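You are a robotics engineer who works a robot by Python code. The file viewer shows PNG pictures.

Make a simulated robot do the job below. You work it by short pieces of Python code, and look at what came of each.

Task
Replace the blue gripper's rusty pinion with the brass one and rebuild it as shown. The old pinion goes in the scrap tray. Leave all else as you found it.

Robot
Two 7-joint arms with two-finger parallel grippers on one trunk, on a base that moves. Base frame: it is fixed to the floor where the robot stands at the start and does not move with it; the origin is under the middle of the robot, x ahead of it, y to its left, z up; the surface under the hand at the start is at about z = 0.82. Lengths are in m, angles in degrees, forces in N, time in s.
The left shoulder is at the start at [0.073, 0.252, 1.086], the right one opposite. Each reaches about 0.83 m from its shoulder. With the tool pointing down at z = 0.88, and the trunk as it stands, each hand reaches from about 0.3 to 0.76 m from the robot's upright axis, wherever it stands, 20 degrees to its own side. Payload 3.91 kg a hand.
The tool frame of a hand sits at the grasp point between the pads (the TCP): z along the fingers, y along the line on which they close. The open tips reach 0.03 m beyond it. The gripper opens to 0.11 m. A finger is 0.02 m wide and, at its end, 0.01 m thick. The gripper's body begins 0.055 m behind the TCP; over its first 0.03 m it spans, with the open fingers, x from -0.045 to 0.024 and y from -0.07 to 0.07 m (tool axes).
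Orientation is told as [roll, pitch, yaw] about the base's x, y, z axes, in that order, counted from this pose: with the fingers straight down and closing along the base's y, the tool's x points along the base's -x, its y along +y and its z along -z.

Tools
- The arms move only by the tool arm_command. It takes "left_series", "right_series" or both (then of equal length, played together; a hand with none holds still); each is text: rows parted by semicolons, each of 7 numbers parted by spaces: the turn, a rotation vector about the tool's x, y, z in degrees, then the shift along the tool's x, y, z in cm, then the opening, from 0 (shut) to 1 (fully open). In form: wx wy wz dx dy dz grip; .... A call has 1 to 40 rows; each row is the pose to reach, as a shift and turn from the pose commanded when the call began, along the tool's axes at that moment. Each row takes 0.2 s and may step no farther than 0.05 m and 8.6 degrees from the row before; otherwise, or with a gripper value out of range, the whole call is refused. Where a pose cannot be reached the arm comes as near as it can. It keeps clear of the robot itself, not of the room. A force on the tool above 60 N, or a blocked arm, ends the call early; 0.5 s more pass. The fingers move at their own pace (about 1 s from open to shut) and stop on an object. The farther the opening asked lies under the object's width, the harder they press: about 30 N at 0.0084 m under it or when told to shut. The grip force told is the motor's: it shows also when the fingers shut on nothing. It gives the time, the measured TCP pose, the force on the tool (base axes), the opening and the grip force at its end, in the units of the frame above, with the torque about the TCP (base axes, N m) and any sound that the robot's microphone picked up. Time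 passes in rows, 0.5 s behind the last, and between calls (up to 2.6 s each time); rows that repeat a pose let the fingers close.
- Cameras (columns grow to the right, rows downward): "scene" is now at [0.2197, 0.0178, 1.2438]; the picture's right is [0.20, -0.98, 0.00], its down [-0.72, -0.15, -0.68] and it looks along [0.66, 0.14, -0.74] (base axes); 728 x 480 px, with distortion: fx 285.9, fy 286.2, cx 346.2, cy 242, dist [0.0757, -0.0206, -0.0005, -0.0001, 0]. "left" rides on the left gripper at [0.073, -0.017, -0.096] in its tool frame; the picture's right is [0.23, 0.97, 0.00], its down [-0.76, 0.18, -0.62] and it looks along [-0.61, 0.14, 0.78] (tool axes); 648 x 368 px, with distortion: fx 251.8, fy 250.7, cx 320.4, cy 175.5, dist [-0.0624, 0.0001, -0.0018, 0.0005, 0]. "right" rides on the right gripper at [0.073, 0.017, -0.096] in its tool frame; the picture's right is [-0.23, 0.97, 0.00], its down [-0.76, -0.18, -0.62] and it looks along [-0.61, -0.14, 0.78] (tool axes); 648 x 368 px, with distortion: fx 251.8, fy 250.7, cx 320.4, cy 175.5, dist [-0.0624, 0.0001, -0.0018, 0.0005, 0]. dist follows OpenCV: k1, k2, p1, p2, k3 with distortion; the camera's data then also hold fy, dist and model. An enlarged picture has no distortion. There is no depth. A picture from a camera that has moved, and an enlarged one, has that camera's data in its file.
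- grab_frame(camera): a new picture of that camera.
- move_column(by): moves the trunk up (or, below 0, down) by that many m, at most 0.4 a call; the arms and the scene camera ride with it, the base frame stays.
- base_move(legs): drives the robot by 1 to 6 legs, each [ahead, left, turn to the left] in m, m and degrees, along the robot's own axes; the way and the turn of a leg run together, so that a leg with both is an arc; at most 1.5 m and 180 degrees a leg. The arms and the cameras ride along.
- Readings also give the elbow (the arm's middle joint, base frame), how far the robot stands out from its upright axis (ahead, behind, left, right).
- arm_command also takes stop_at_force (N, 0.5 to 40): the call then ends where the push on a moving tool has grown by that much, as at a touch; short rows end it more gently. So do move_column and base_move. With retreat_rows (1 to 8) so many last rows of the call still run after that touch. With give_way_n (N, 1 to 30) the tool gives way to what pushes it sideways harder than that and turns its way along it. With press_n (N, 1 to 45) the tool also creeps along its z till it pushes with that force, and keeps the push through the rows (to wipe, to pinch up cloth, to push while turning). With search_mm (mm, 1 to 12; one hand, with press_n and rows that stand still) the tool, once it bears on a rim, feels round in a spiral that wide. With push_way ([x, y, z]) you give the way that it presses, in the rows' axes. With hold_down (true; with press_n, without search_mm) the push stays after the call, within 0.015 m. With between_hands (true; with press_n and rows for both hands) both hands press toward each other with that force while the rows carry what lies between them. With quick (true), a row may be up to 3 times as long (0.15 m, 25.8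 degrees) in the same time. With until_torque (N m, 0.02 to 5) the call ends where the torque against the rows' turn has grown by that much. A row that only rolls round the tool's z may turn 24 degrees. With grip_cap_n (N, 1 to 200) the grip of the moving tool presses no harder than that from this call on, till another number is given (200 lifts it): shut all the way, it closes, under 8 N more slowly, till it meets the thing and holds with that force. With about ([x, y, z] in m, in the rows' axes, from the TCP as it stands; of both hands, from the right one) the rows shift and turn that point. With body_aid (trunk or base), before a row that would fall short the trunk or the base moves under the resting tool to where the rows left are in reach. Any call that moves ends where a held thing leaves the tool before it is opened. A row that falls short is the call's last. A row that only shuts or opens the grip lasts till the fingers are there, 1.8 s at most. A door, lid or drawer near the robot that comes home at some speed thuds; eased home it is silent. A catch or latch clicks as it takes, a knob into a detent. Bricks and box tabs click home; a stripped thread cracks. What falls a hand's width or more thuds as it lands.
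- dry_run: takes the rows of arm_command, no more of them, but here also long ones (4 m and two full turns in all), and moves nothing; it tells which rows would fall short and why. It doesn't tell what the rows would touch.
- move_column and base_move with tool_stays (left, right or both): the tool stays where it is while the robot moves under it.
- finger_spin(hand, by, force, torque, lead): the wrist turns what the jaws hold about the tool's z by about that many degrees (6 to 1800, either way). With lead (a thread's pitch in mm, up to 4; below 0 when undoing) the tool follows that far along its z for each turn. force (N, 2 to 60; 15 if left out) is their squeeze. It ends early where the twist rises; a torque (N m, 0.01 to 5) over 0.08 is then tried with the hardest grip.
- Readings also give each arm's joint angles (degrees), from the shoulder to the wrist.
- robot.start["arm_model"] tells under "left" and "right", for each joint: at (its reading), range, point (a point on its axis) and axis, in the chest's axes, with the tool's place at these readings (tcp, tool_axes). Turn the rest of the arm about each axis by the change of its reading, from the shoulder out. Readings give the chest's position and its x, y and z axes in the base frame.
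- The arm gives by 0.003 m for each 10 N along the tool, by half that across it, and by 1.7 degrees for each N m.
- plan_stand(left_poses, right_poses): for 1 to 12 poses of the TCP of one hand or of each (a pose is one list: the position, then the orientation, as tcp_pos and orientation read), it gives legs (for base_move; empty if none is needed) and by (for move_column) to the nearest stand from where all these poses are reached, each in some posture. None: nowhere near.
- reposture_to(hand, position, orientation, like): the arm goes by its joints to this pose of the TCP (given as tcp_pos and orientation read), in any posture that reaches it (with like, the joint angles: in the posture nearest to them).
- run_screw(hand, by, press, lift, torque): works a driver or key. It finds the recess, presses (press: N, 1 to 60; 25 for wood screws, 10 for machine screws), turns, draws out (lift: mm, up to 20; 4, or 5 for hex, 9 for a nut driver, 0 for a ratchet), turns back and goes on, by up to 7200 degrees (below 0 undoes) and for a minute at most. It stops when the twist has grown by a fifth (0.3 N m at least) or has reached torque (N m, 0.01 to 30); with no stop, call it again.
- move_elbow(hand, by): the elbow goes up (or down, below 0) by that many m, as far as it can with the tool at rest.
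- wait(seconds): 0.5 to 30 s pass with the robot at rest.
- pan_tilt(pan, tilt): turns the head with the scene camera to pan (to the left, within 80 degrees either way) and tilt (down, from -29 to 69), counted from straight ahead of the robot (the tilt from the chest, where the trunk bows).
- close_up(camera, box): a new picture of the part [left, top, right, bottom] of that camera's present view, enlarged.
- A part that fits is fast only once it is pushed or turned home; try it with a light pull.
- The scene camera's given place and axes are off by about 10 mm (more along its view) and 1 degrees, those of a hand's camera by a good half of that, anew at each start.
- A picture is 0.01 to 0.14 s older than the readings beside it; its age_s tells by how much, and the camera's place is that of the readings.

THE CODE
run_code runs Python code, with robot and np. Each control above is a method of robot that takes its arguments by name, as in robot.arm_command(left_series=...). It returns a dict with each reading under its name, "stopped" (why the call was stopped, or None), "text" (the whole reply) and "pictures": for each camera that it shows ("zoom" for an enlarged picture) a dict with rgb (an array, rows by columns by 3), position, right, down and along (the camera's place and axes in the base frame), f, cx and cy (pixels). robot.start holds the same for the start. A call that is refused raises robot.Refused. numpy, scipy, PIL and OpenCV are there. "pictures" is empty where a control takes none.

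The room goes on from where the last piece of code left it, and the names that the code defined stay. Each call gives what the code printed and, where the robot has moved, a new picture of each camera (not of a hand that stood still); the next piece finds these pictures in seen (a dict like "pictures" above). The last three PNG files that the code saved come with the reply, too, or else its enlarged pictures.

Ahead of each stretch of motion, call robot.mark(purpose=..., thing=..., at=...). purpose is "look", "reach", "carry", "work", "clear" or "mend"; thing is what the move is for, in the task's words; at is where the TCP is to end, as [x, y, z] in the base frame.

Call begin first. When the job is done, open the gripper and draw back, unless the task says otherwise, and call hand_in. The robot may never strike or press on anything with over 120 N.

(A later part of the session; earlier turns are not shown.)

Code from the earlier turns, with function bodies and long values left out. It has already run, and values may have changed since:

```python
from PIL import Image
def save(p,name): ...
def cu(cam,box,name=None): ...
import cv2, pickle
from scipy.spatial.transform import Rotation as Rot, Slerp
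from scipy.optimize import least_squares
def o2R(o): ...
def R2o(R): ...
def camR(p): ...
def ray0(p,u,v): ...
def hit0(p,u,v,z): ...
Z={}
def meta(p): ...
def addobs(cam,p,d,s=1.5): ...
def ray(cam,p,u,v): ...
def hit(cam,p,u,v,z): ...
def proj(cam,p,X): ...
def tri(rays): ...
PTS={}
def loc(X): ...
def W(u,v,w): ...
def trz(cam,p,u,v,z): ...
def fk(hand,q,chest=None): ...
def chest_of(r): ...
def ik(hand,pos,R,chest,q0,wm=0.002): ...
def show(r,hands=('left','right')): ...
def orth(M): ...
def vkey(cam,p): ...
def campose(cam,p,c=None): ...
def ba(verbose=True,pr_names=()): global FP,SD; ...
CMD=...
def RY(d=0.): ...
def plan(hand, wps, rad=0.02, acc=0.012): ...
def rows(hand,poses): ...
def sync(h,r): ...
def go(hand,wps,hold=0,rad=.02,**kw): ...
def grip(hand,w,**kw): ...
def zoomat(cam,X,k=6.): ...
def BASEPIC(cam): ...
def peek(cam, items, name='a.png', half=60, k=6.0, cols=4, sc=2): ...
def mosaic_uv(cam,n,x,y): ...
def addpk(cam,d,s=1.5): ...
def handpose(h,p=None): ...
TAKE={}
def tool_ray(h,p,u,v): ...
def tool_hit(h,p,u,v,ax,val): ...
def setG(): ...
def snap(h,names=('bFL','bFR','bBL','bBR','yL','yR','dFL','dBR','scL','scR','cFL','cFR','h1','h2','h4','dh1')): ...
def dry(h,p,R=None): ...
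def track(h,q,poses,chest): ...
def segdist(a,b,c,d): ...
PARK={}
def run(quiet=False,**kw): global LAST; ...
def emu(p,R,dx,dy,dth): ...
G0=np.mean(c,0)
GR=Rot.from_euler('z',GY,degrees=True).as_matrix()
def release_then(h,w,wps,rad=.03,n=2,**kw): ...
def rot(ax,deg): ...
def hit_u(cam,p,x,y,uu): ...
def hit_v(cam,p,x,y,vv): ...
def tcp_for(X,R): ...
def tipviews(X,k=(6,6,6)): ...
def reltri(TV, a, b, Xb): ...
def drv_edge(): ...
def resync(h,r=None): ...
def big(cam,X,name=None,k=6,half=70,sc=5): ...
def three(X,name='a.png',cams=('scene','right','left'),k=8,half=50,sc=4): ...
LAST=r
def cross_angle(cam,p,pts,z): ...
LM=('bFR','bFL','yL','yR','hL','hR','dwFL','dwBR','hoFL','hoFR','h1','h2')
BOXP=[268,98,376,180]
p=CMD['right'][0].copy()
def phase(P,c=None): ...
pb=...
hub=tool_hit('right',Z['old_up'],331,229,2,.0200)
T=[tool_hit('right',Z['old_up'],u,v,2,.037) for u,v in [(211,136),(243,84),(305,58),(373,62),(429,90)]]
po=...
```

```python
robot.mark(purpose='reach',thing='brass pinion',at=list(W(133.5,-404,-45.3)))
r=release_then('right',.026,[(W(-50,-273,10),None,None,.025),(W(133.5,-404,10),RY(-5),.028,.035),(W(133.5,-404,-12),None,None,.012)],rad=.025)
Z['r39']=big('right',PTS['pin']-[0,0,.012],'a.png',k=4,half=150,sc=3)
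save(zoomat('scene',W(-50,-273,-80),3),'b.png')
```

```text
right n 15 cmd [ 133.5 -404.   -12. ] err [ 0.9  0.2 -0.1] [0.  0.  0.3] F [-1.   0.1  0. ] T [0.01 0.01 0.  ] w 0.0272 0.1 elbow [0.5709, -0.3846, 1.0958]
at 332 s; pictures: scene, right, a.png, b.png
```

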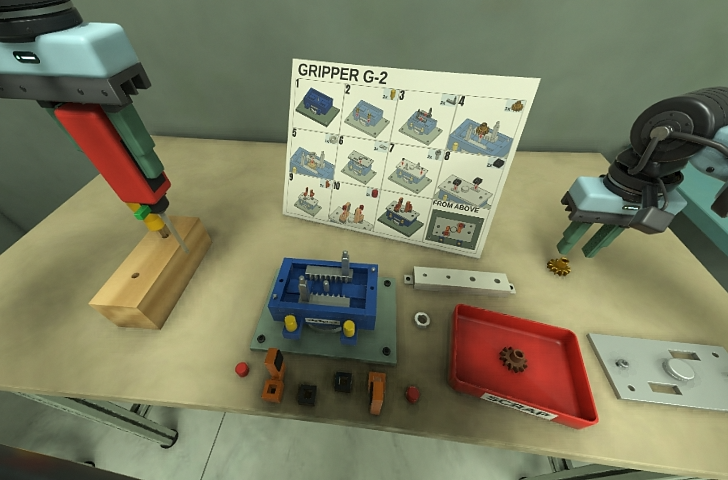

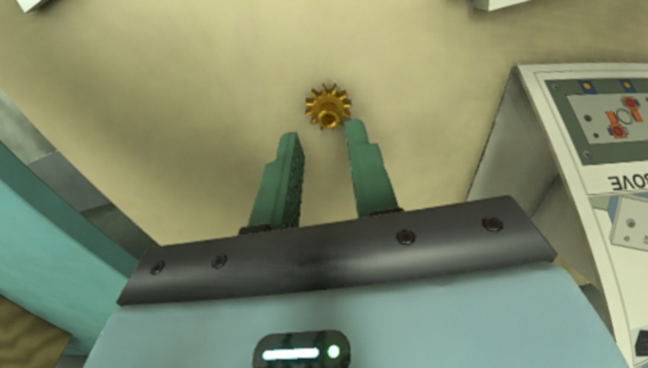

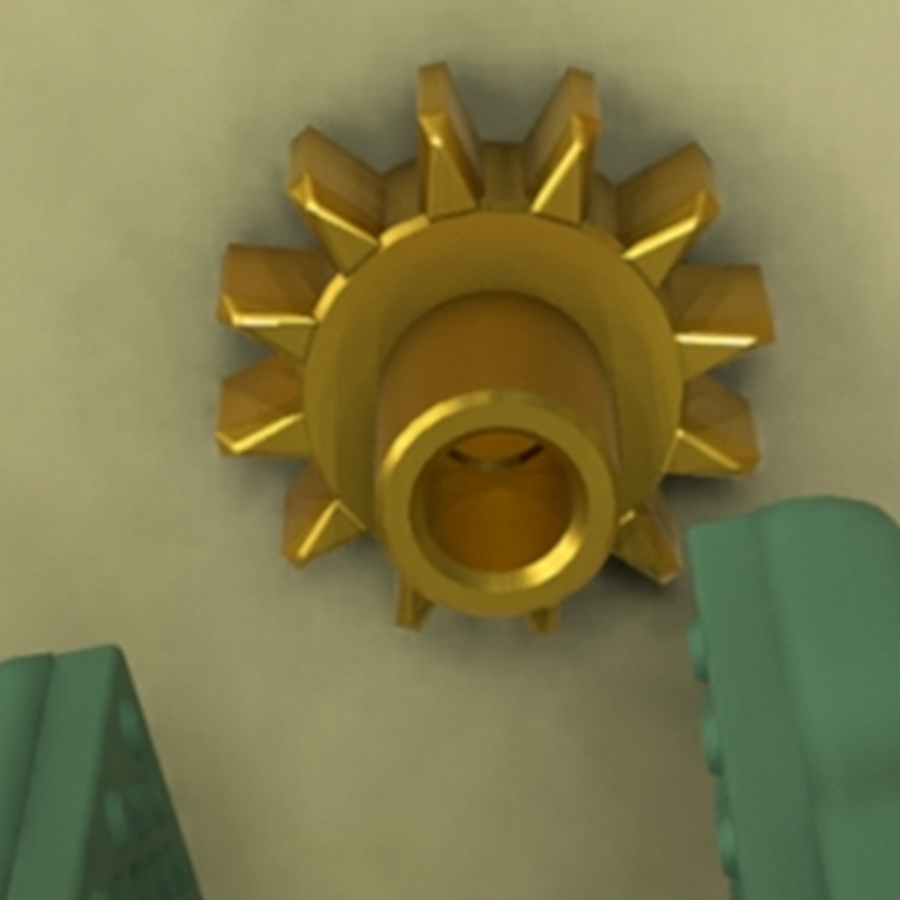

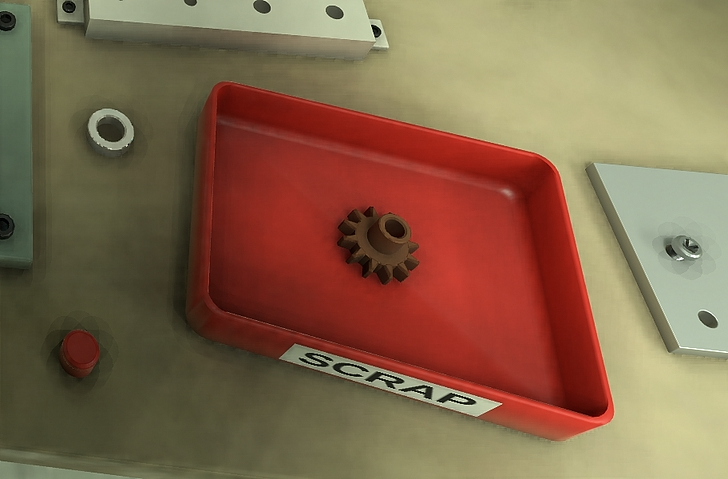

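```python
hb=tool_hit('right',Z['r39'],497,503,2,.020+.0333); print(hb)
T=[tool_hit('right',Z['r39'],u,v,2,.037+.0333) for u,v in [(432,114),(587,116),(712,198),(770,338),(755,468),(670,577),(542,630),(408,627),(292,558),(224,443),(226,312),(297,187)]]; ph=phase(T); print(ph)
R=CMD['right'][1]
tgt=CMD['right'][0]+R@np.array([(hb[0]-1.0)/1000,hb[1]/1000,0]); tgt[2]=G0[2]-.0453
R2=R@rot([0,0,1],ph[0]-0.4)
r=go('right',[(tgt,R2,None,.01)])
Z['new_open']=cu('right',BOXP,'a.png')
r=grip('right',0.)
Z['new_grip']=cu('right',BOXP,'b.png')
Image.fromarray(((np.asarray(Z['old_tray']['rgb']).astype(float)+Z['new_grip']['rgb'])/2).astype(np.uint8)).resize((1296,744),Image.LANCZOS).save('c.png')
```

```text
[ 1.9693  3.8522 53.3   ]
(np.float64(0.38), np.float64(0.98), array([1.37, 3.95]), array([17.1, 17.3, 17.2, 16.9, 17.2, 17.2, 17. , 17.3, 17.1, 17.1, 17. , 17.1]), array([  -0.5,   29.7,   59.7,   92.1,  121. ,  151.2, -178.6, -149.3, -119.4,  -89.6,  -60.9,  -30.9]))
right n 4 cmd [ 132.9 -400.1  -45.3] err [-1.4  1.1 -1. ] [0.  0.  0.3] F [ 0.6 -0.8 -0.6] T [-0.05  0.   -0.02] w 0.0272 0.1 elbow [0.5705, -0.381, 1.0818]
right n 1 cmd [ 132.9 -400.1  -45.3] err [-0.1 -0.9 -0.3] [ 0.1  0.  -0.1] F [0.8 0.1 0. ] T [0.01 0.01 0.02] w 0.0125 29.9 elbow [0.5705, -0.381, 1.0818]
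at 333 s; pictures: scene, right, a.png, b.png, c.png
```

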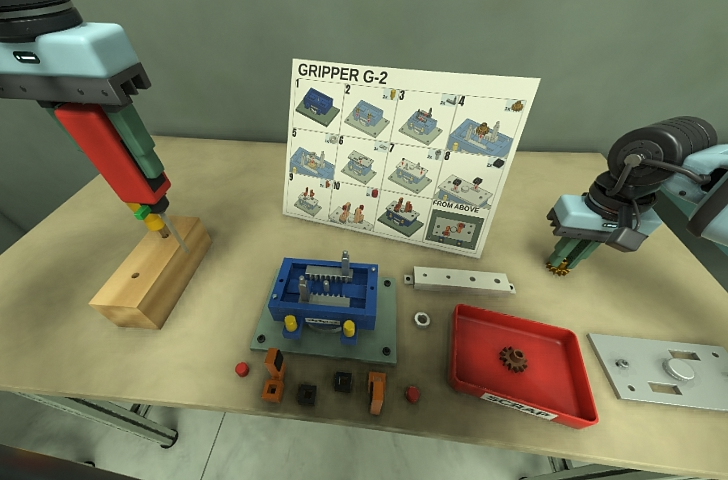

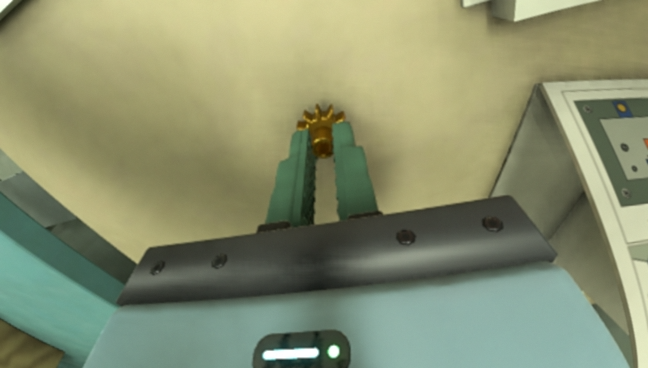

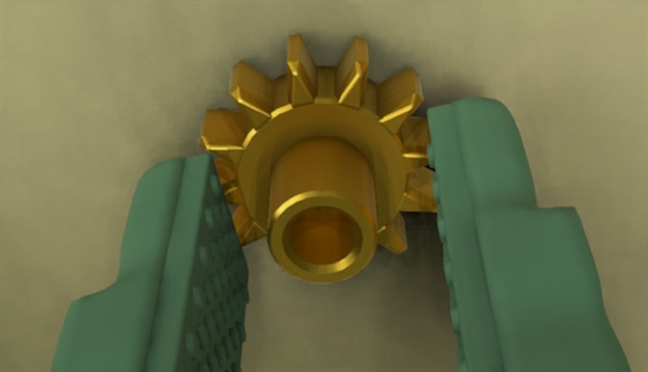

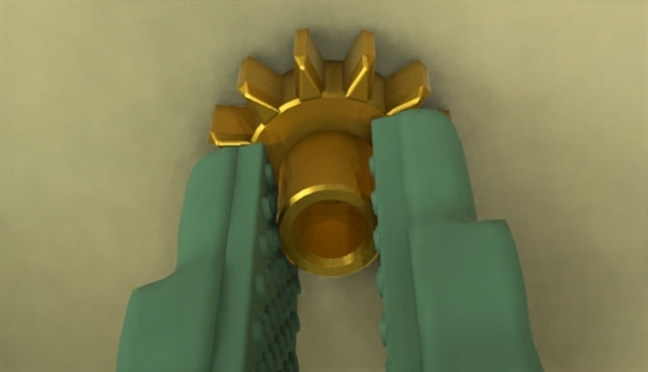

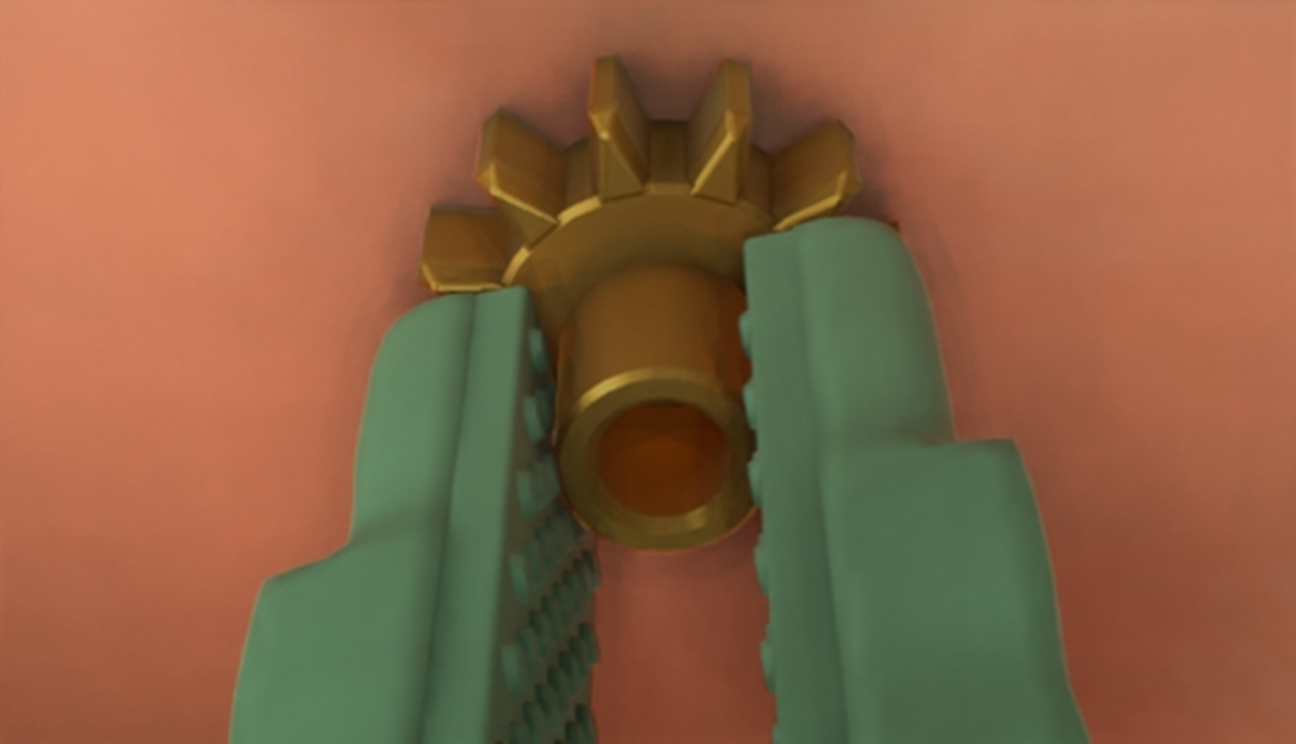

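```python
def cmpv(h,ref,names=None,half=45,verbose=True):
    rows_=[]
    for n,(box,p0) in ref['z'].items():
        if names and n not in names: continue
        p1=cu(h,box); u,v=proj(h,p0,PTS[n]); u=int(round(u)); v=int(round(v))
        g=lambda p: cv2.GaussianBlur(cv2.cvtColor(np.asarray(p['rgb']).astype(np.uint8),cv2.COLOR_RGB2GRAY).astype(np.float32),(0,0),1.2)
        A,Bm=g(p0),g(p1)
        if not(half<=u<A.shape[1]-half and half<=v<A.shape[0]-half): continue
        Tm=A[v-half:v+half,u-half:u+half]; x0,y0=max(0,u-half-60),max(0,v-half-60)
        m=cv2.matchTemplate(Bm[y0:v+half+60,x0:u+half+60],Tm,cv2.TM_CCOEFF_NORMED); _,sc,_,(x,y)=cv2.minMaxLoc(m)
        if not(0<x<m.shape[1]-1 and 0<y<m.shape[0]-1): continue
        dx=x+.5*(m[y,x-1]-m[y,x+1])/(m[y,x-1]-2*m[y,x]+m[y,x+1])+x0-(u-half); dy=y+.5*(m[y-1,x]-m[y+1,x])/(m[y-1,x]-2*m[y,x]+m[y+1,x])+y0-(v-half)
        if sc>.85: rows_.append((n,p0,np.array([dx,dy]),sc))
    hp,hR=handpose(h,ref['base'])
    def f(x):
        out=[]
        for n,p0,d,sc in rows_:
            X=PTS[n]; Xr=hp+Rot.from_rotvec(np.radians(x[3:])).as_matrix().T@(X-hp-x[:3]/1000)
            out+=list(proj(h,p0,Xr)-proj(h,p0,X)-d)
        return np.array(out+list(x[3:]/.3*.7))
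    s=least_squares(f,np.zeros(6),loss='soft_l1',diff_step=None,x_scale=1)
    if verbose: print('used',[x[0] for x in rows_],'res',np.abs(s.fun[:-3]).max().round(1),'| hand now - ref (mm,uvw)',(s.x[:3]@GR).round(2),'deg',(s.x[3:]@GR).round(2))
    return s.x[:3]/1000,s.x[3:]
robot.mark(purpose='carry',thing='brass pinion',at=list(TAKE['pinion']['cmd'][0]))
pu,Ru=TAKE['pinion_up']['cmd']
r=go('right',[(W(133,-400,-15),None,None,.015),(W(60,-370,35),None,None,.03),(W(-12,-130,63),Ru,None,.035),(W(-9,-18,62),None,None,.025),(pu,Ru,None,.01)],rad=.025)
d,a=cmpv('right',TAKE['pinion_up'])
Z['new_up']=cu('right',BOXP)
def blend(a,b,name): Image.fromarray(((np.asarray(a['rgb']).astype(float)+b['rgb'])/2).astype(np.uint8)).resize((1296,744),Image.LANCZOS).save(name)
blend(Z['old_up'],Z['new_up'],'a.png')
```

```text
right n 21 cmd [-0.3 -0.9 61.5] err [ 0.2  1.1 -1.4] [-0.1  0.1  0. ] F [ 0.3  0.  -1.1] T [-0.01  0.01  0.  ] w 0.0125 30.3 elbow [0.5855, -0.1478, 1.1479]
used ['bFR', 'yR', 'hL', 'hR', 'dwFL', 'dwBR', 'hoFL', 'hoFR', 'h1', 'h2'] res 0.6 | hand now - ref (mm,uvw) [-0.5   1.94 -3.14] deg [0.03 0.29 0.15]
at 338 s; pictures: scene, right, a.png
```

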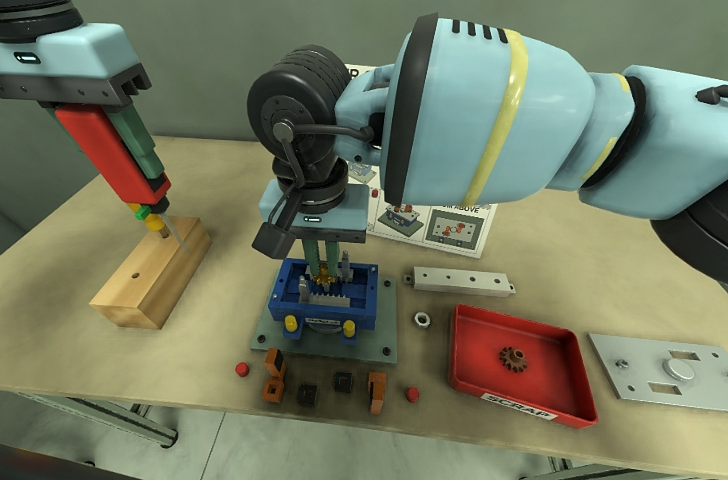

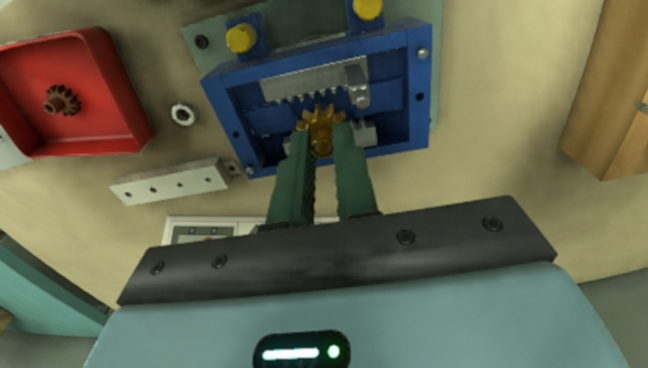

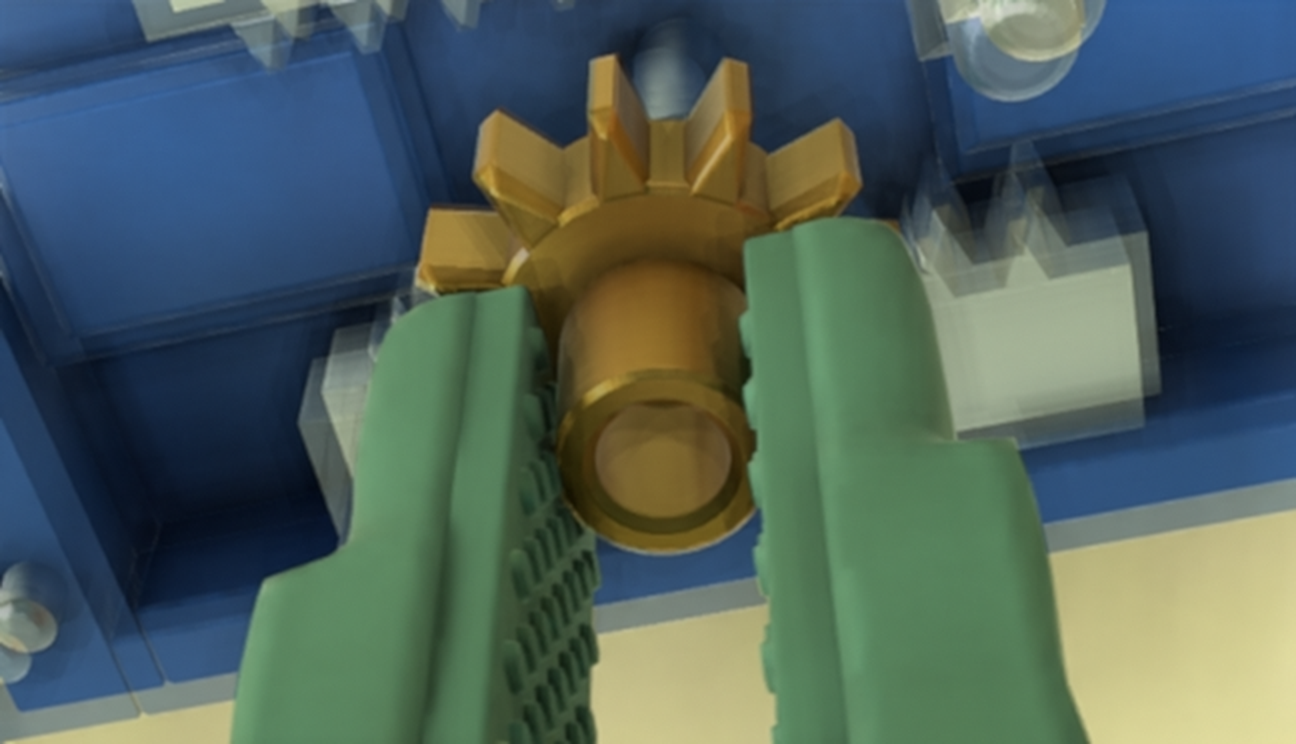

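```python
def Kof(p): return np.array([[p['f'],0,p['cx']],[0,p['f'],p['cy']],[0,0,1.]])
def gray(p): return cv2.GaussianBlur(cv2.cvtColor(np.asarray(p['rgb']).astype(np.uint8),cv2.COLOR_RGB2GRAY).astype(np.float32),(0,0),1.2)
def vpose(h,ref,names=None,half=42,win=45,verbose=True,thr=.85):
    # returns the hand's pose now minus its pose at ref, by matching the stored landmark patches
    obs=[]; base=BASEPIC(h); hp1,hR1=handpose(h,base); hp0,hR0=handpose(h,ref['base'])
    for n,(box,p0) in ref['z'].items():
        if names and n not in names: continue
        X=PTS[n]; ub,vb=proj(h,base,X)
        if not(8<ub<640 and 8<vb<215): continue
        u0,v0=proj(h,p0,X)
        if not(30<u0<618 and 30<v0<342): continue
        p1=zoomat(h,X); Q=X+np.array([[1,1,0],[1,-1,0],[-1,-1,0],[-1,1,0]])*.005
        H=cv2.getPerspectiveTransform(proj(h,p0,Q).astype(np.float32),proj(h,p1,Q).astype(np.float32))
        Bm=gray(p1); A=cv2.warpPerspective(gray(p0),H,Bm.shape[::-1],borderMode=cv2.BORDER_REPLICATE)
        uf,vf=proj(h,p1,X); u,v=int(round(uf)),int(round(vf))
        if not(half<=u<A.shape[1]-half and half<=v<A.shape[0]-half): continue
        x0,y0=max(0,u-half-win),max(0,v-half-win)
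        m=cv2.matchTemplate(Bm[y0:v+half+win,x0:u+half+win],A[v-half:v+half,u-half:u+half],cv2.TM_CCOEFF_NORMED); _,sc,_,(x,y)=cv2.minMaxLoc(m)
        if not(0<x<m.shape[1]-1 and 0<y<m.shape[0]-1) or sc<thr: continue
        dx=x+.5*(m[y,x-1]-m[y,x+1])/(m[y,x-1]-2*m[y,x]+m[y,x+1])+x0-(u-half); dy=y+.5*(m[y-1,x]-m[y+1,x])/(m[y-1,x]-2*m[y,x]+m[y+1,x])+y0-(v-half)
        obs.append((n,meta(p1),np.array([uf+dx,vf+dy])))
    def f(x):
        out=[]
        for n,p1,uv in obs:
            Xr=hp1+Rot.from_rotvec(np.radians(x[3:])).as_matrix().T@(PTS[n]-hp1-x[:3]/1000); out+=list(proj(h,p1,Xr)-uv)
        return np.array(out+list(x[3:]/.12*.7)+list(x[:3]/1.0*.7))
    s=least_squares(f,np.zeros(6),loss='soft_l1')
    d=hp1+s.x[:3]/1000-hp0; a=np.degrees(Rot.from_matrix(Rot.from_rotvec(np.radians(s.x[3:])).as_matrix()@hR1@hR0.T).as_rotvec())
    if verbose: print('used',[o[0] for o in obs],'res',np.abs(s.fun[:-6]).max().round(1) if obs else None,'| now-ref uvw',(d@GR*1000).round(2),'deg',(a@GR).round(2))
    return d,a
vpose('right',TAKE['pinion_up'])
d,a=vpose('right',TAKE['pinion'])
def steer(h,d,a,want,lever=0.):
    # commanded pose that brings (now-ref) to want; the tilt left over is allowed for at a point 'lever' below the TCP
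    e=d+np.cross(np.radians(a)*[1,1,0],[0,0,-lever])
    return CMD[h][0]-e+np.array(want), rot([0,0,1],-a[2])@CMD[h][1]
WANT=GR@np.array([-.0002,0,0])
p,R=steer('right',d,a,WANT+[0,0,.024],.047)
r=go('right',[(p,R,None,.005)])
d,a=vpose('right',TAKE['pinion'])
Z['s40']=big('scene',W(0,0,-5),'a.png',half=150,sc=3)
```

```text
used ['bFR', 'yR', 'hL', 'hR', 'dwFL', 'dwBR', 'hoFL', 'hoFR', 'h1', 'h2'] res 0.7 | now-ref uvw [-0.49  1.97 -3.18] deg [0.02 0.3  0.14]
used ['bFR', 'hL', 'hR', 'dwFL', 'dwBR', 'hoFL', 'hoFR', 'h1'] res 1.0 | now-ref uvw [-0.99  0.26 34.39] deg [0.06 0.31 0.13]
right n 3 cmd [ 0.7 -1.2 51.1] err [-0.9 -0.8 -0.6] [-0.   0.1  0.2] F [-0.4 -0.4 -0.8] T [-0.01  0.03 -0.01] w 0.0125 29.6 elbow [0.5866, -0.1444, 1.1398]
used ['bFR', 'hL', 'hR', 'dwFL', 'dwBR', 'hoFL', 'hoFR', 'h1'] res 0.8 | now-ref uvw [ 0.62 -1.52 25.1 ] deg [0.13 0.32 0.1 ]
at 339 s; pictures: scene, right, a.png
```

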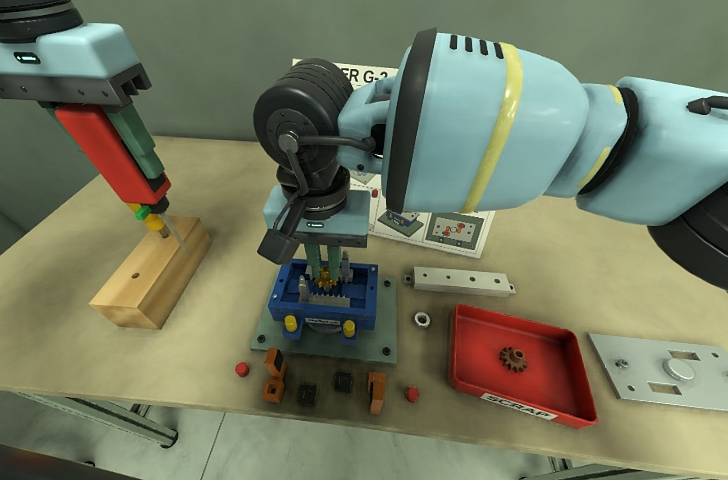

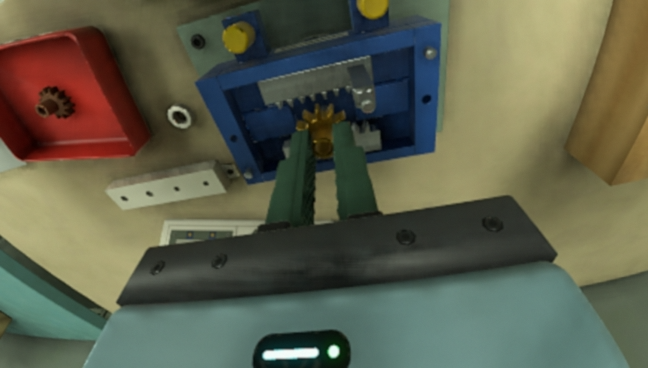

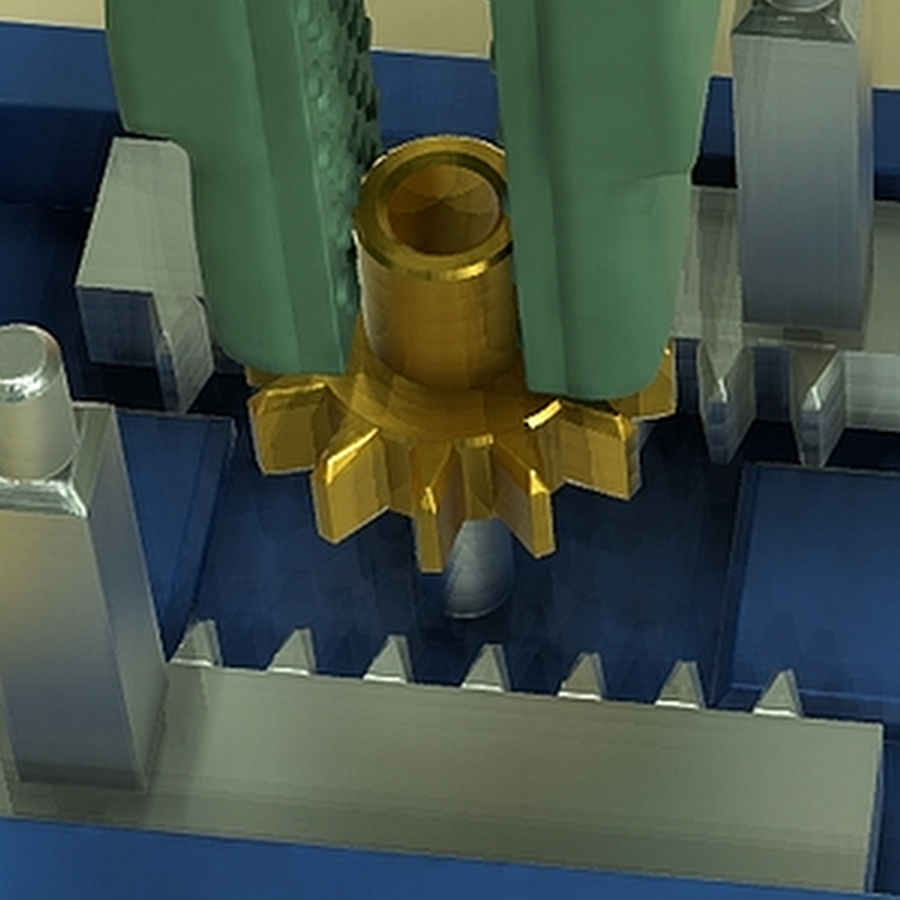

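```python
p,R=steer('right',d,a,WANT+[0,0,.0228],.047)
r=go('right',[(p,R,None,.002)])
d,a=vpose('right',TAKE['pinion'])
```

```text
right n 2 cmd [ 0.2  0.2 48.8] err [-0.2  0.1 -0.1] [-0.   0.1  0.3] F [ 0.7  0.3 -0.6] T [-0.01 -0.02  0.02] w 0.0125 29.9 elbow [0.5876, -0.1464, 1.1415]
used ['bFR', 'hL', 'hR', 'dwFL', 'dwBR', 'hoFL', 'hoFR', 'h1'] res 0.8 | now-ref uvw [-0.3   0.24 22.98] deg [0.13 0.28 0.13]
at 340 s; pictures: scene, 753_zoom.png, 754_zoom.png, 755_zoom.png
```

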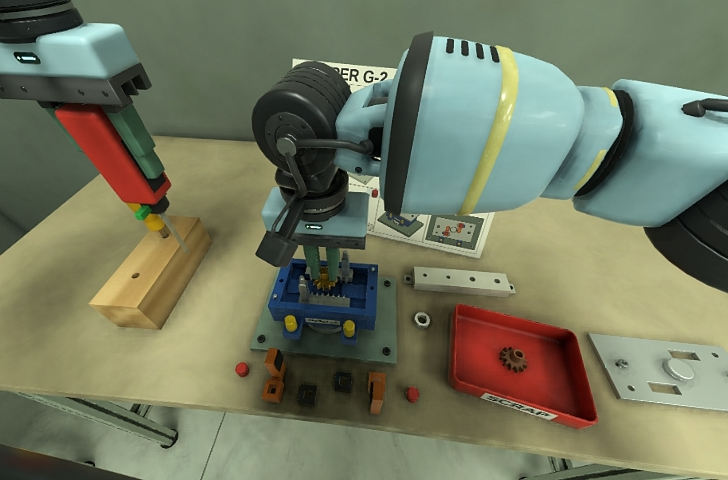

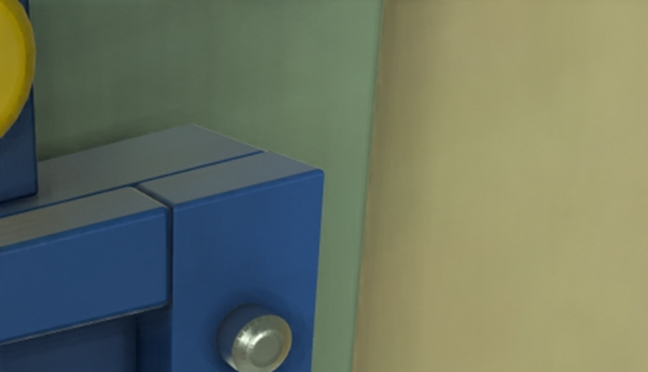

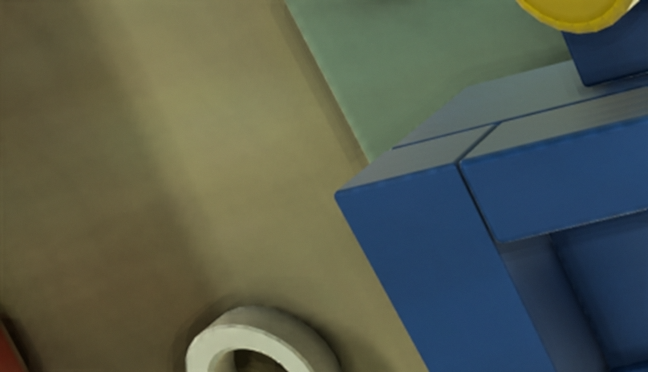

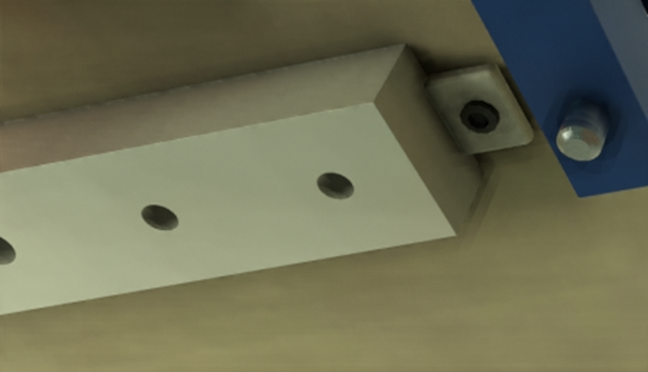

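```python
robot.mark(purpose='work',thing='brass pinion',at=list(TAKE['pinion']['cmd'][0]))
p=CMD['right'][0]+GR@np.array([.0002,-.0002,0])-[0,0,d[2]+.002]
r=go('right',[(p,None,None,.003)],stop_at_force=5)
d,a=vpose('right',TAKE['pinion'])
Z['new_seated']=cu('right',BOXP); blend(Z['old_seated'],Z['new_seated'],'a.png')
Z['s41']=big('scene',W(0,0,-8),'b.png',half=150,sc=3)
```

```text
right n 9 cmd [ 0.4  0.  24.5] err [-1.7  0.3  0.1] [0.2 0.1 0.4] F [0.5 2.4 0.5] T [ 0.05 -0.01 -0.02] w 0.0125 30.0 elbow [0.5897, -0.1432, 1.127]
  >> ["stopped in row 9 (right hand): the force on the tool changed by as much as was asked; the commanded pose now lies on the row's line, as far along as the tool got"]
used ['bFR', 'hL', 'hR', 'dwFL', 'dwBR', 'hoFL', 'hoFR', 'h1'] res 0.7 | now-ref uvw [ 0.43 -0.36 -0.55] deg [0.18 0.28 0.15]
at 342 s; pictures: scene, right, a.png, b.png
```

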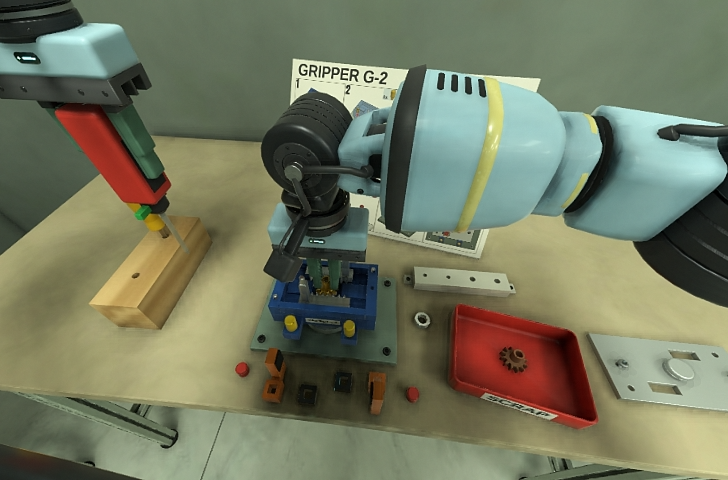

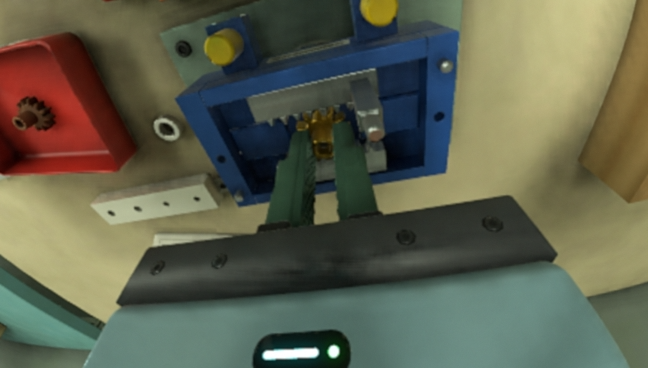

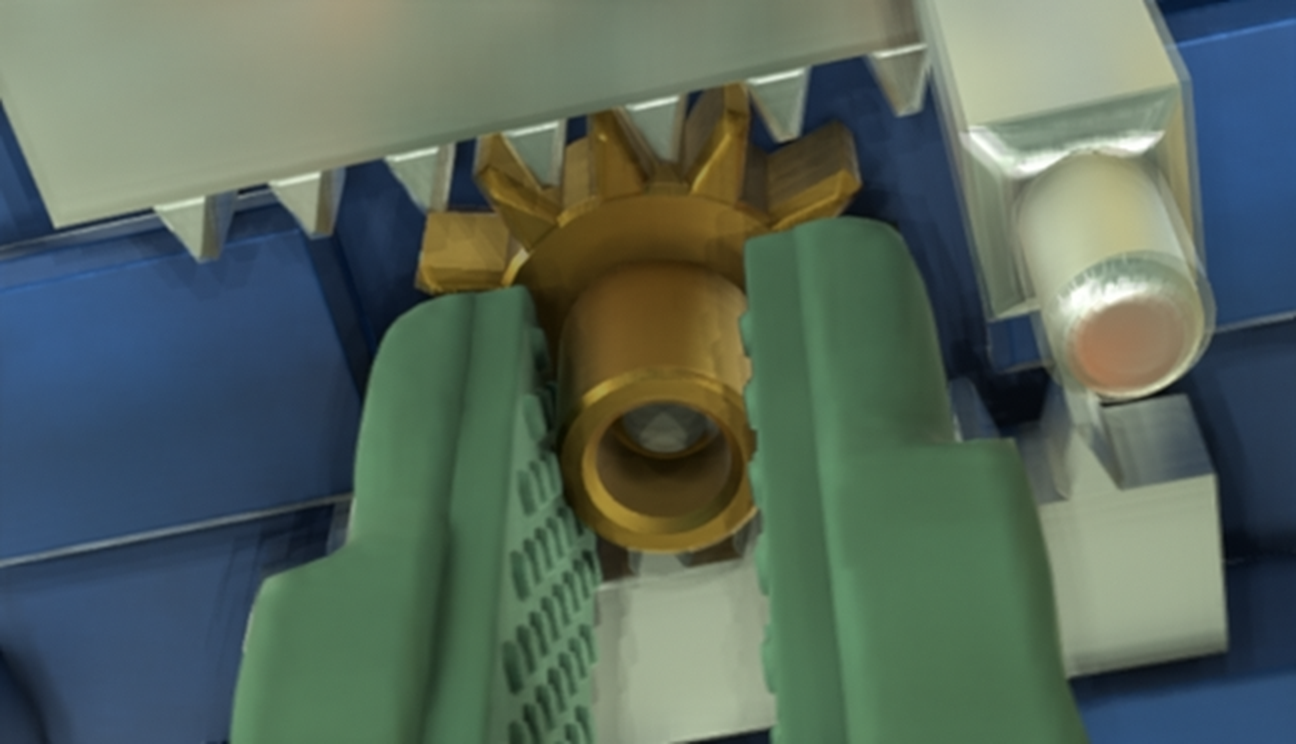

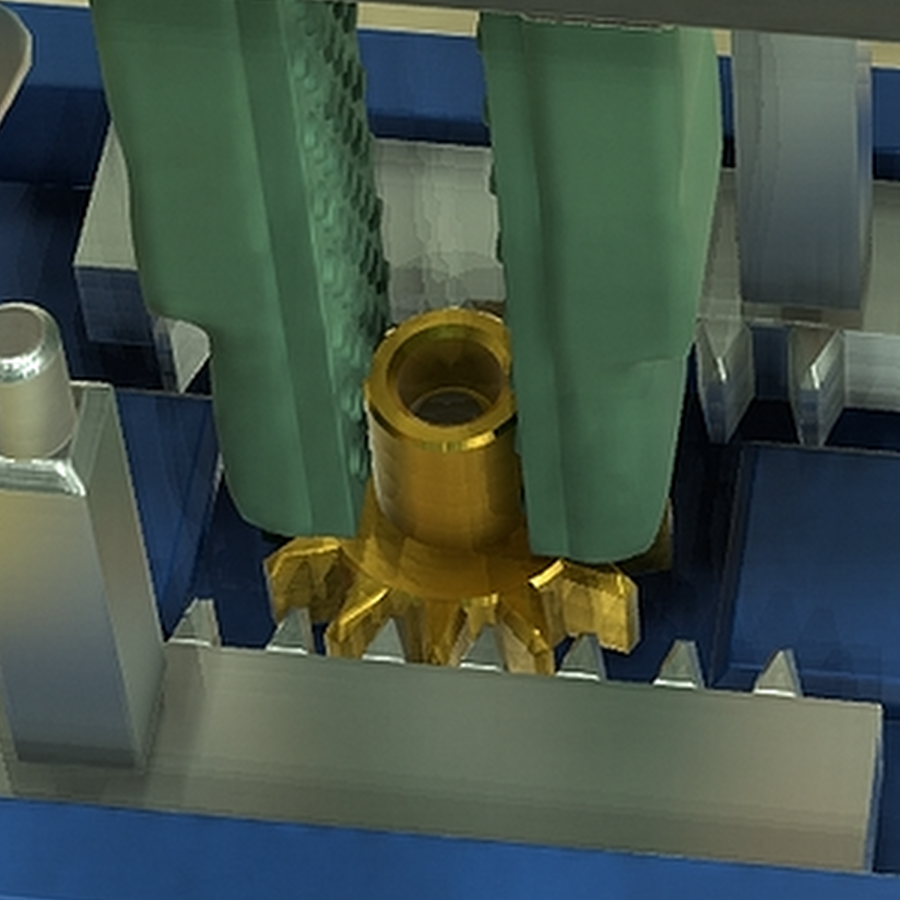

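```python
def rdpose(h,base,r): return (handpose(h,base)[0]+np.array(r[h+'_tcp_pos']))/2
def park_err(h,ref): return rdpose(h,BASEPIC(h),LAST)-rdpose(h,ref['base'],ref['r'])
def patch_shift(p0,p1,box,win=40):
    A,Bm=gray(p0),gray(p1); x0,y0,x1,y1=box; sx,sy=max(0,x0-win),max(0,y0-win)
    m=cv2.matchTemplate(Bm[sy:y1+win,sx:x1+win],A[y0:y1,x0:x1],cv2.TM_CCOEFF_NORMED); _,sc,_,(x,y)=cv2.minMaxLoc(m)
    dx,dy=float(x),float(y)
    if 0<x<m.shape[1]-1 and 0<y<m.shape[0]-1:
        dx+=.5*(m[y,x-1]-m[y,x+1])/(m[y,x-1]-2*m[y,x]+m[y,x+1]); dy+=.5*(m[y-1,x]-m[y+1,x])/(m[y-1,x]-2*m[y,x]+m[y+1,x])
    return np.array([dx+sx-x0,dy+sy-y0]),sc
GB=[230,80,410,190]
pp,Rp=PARK['ring']['cmd']
robot.mark(purpose='reach',thing='spacer ring',at=list(pp))
p=CMD['right'][0]
r=release_then('right',.026,[(p+[0,0,.036],None,None,.015),(pp+[0,0,.115],Rp,.036,.03),(pp+[0,0,.004],None,None,.025)],rad=.018)
e=park_err('right',PARK['ring']); print(e@GR*1000)
cu('right',GB,'a.png'); Z['s42']=big('scene',W(0,0,-8),'b.png',half=150,sc=3)
```

```text
right n 16 cmd [   0.  -152.   -53.9] err [0.7 0.8 0.7] [0.  0.2 0.1] F [0.6 0.3 0.3] T [0.01 0.01 0.03] w 0.0357 0.0 elbow [0.5998, -0.2873, 1.0799]
[1.5149 0.2835 3.7718]
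at 347 s; pictures: scene, right, a.png, b.png
```

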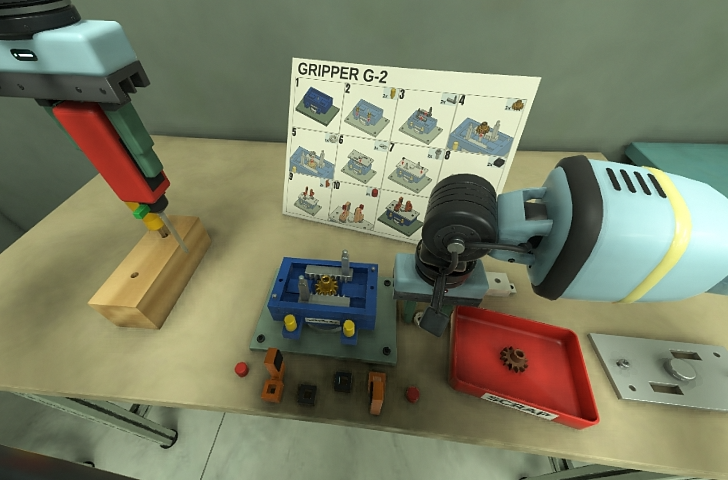

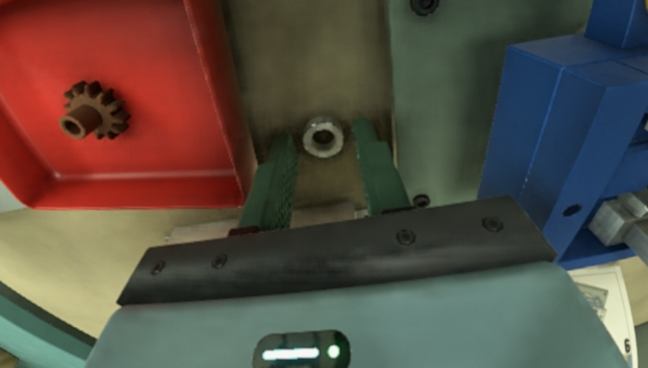

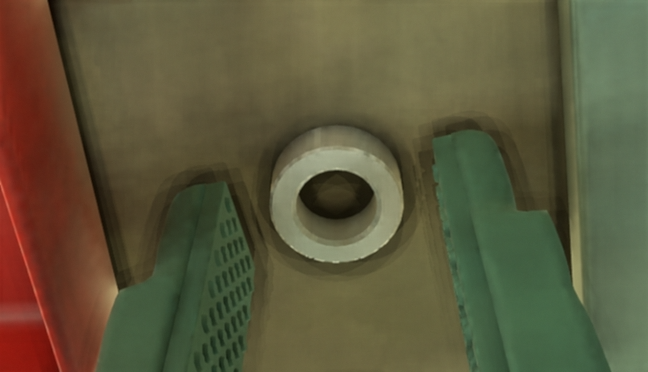

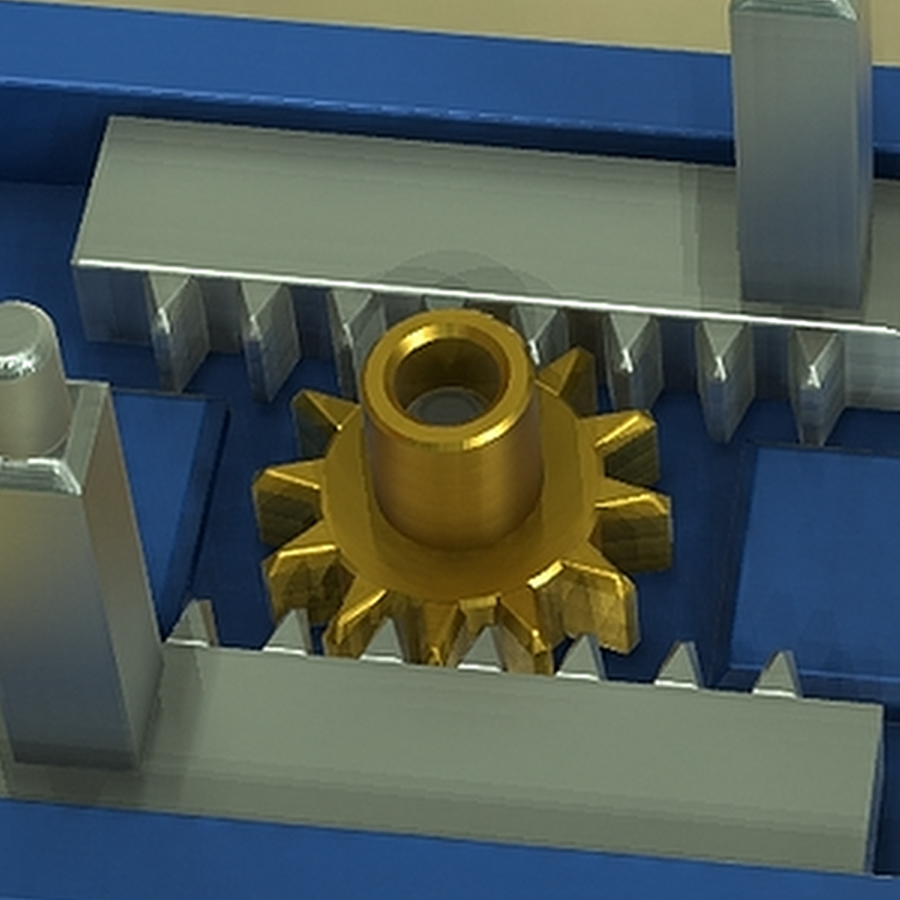

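```python
def inhand(h,p0,p1,box,z,dz=0.):
    # shift of the held part in the tool's x,y between two pictures; z: tool depth of the patch at p0
    s,sc=patch_shift(p0,p1,box); c=np.array([(box[0]+box[2])/2,(box[1]+box[3])/2])
    o=tool_hit(h,p1,*(c+s),2,z+dz)-tool_hit(h,p0,*c,2,z); print('px',s.round(1),round(sc,2),'tool shift',o.round(2)); return o/1000
RB=(290,150,380,275)
o=inhand('right',PARK['ring']['grip'],cu('right',GB),RB,.026,e[2])
R=CMD['right'][1]; p=CMD['right'][0]+R@(o*[1,1,0])-[0,0,e[2]-.0003]
r=run(right=[((p+CMD['right'][0])/2,R,CMD['right'][2]),(p,R,CMD['right'][2]),(p,R,0)])
print(park_err('right',PARK['ring'])@GR*1000)
g=cu('right',GB,'a.png'); o=inhand('right',TAKE['ring']['grip'],g,(290,142,380,185),.030); o=inhand('right',Z['r35'],g,RB,.026)
```

```text
px [ -1.  -16.7] 0.98 tool shift [1.21 0.09 3.77]
right n 3 cmd [  -1.2 -151.9  -57.4] err [-1.3  0.6  0.4] [ 0.3 -0.2  0. ] F [-0.2  0.1 -0.1] T [-0.   -0.01  0.06] w 0.023 29.6 elbow [0.6006, -0.2873, 1.0782]
[-1.8538 -0.009  -0.1057]
px [7.4 7.1] 0.85 tool shift [-1.64  0.97  0.  ]
px [1.8 5.9] 0.37 tool shift [-1.24  0.05  0.  ]
at 348 s; pictures: scene, right, a.png
```

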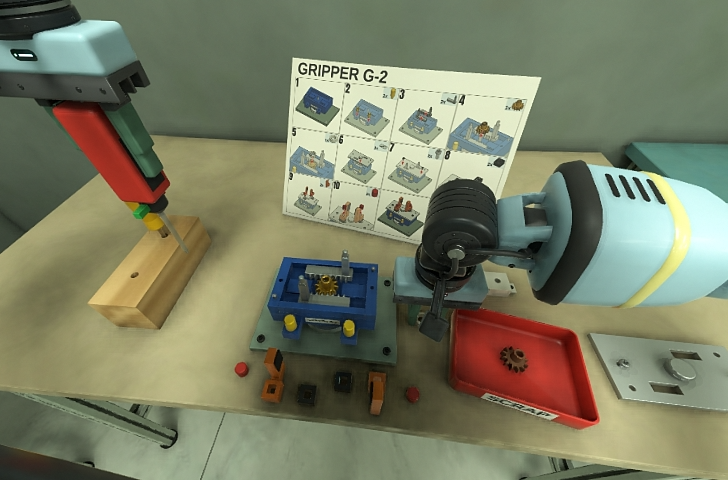

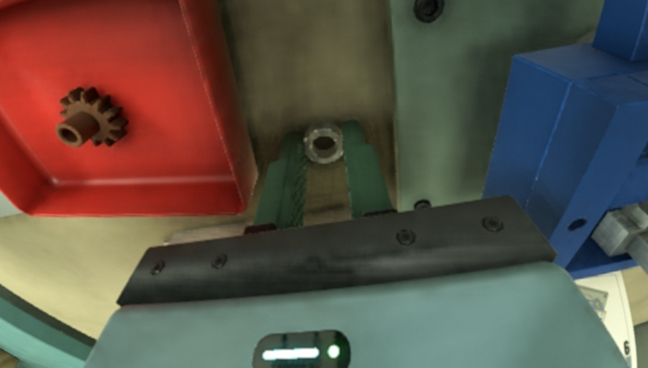

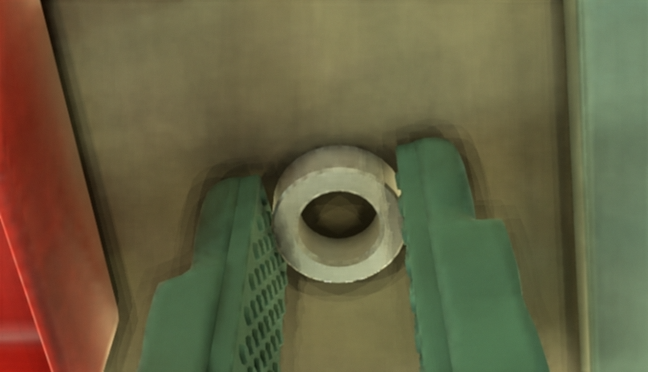

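```python
o=inhand('right',PARK['ring']['grip'],g,RB,.026)
pt,Rt=TAKE['ring']['cmd']; WANT=-Rt@(o*[1,1,0]); print(WANT@GR*1000)
robot.mark(purpose='carry',thing='spacer ring',at=list(pt))
p=CMD['right'][0]; bias=GR@np.array([.0004,.0004,0])
r=go('right',[(p+[0,0,.112],None,None,.025),(pt+WANT+bias+[0,0,.034],Rt,None,.03),(pt+WANT+bias+[0,0,.021],None,None,.005)],rad=.015)
d,a=vpose('right',TAKE['ring']); cu('right',GB,'a.png');
```

```text
px [1.4 3.9] 0.99 tool shift [-0.82  0.07  0.  ]
[-0.8249 -0.0658  0.    ]
right n 14 cmd [-0.9 -0.4 44.7] err [ 1.  -0.2  0.5] [ 0.1 -0.2  0. ] F [-0.2 -0.9  0.2] T [-0.01  0.01  0.02] w 0.0217 30.1 elbow [0.5899, -0.1446, 1.139]
used ['bFR', 'hL', 'hR', 'dwFL', 'hoFL', 'hoFR', 'h1'] res 0.6 | now-ref uvw [-0.21  0.03 22.89] deg [ 0.26 -0.14  0.01]
at 351 s; pictures: scene, right, a.png
```

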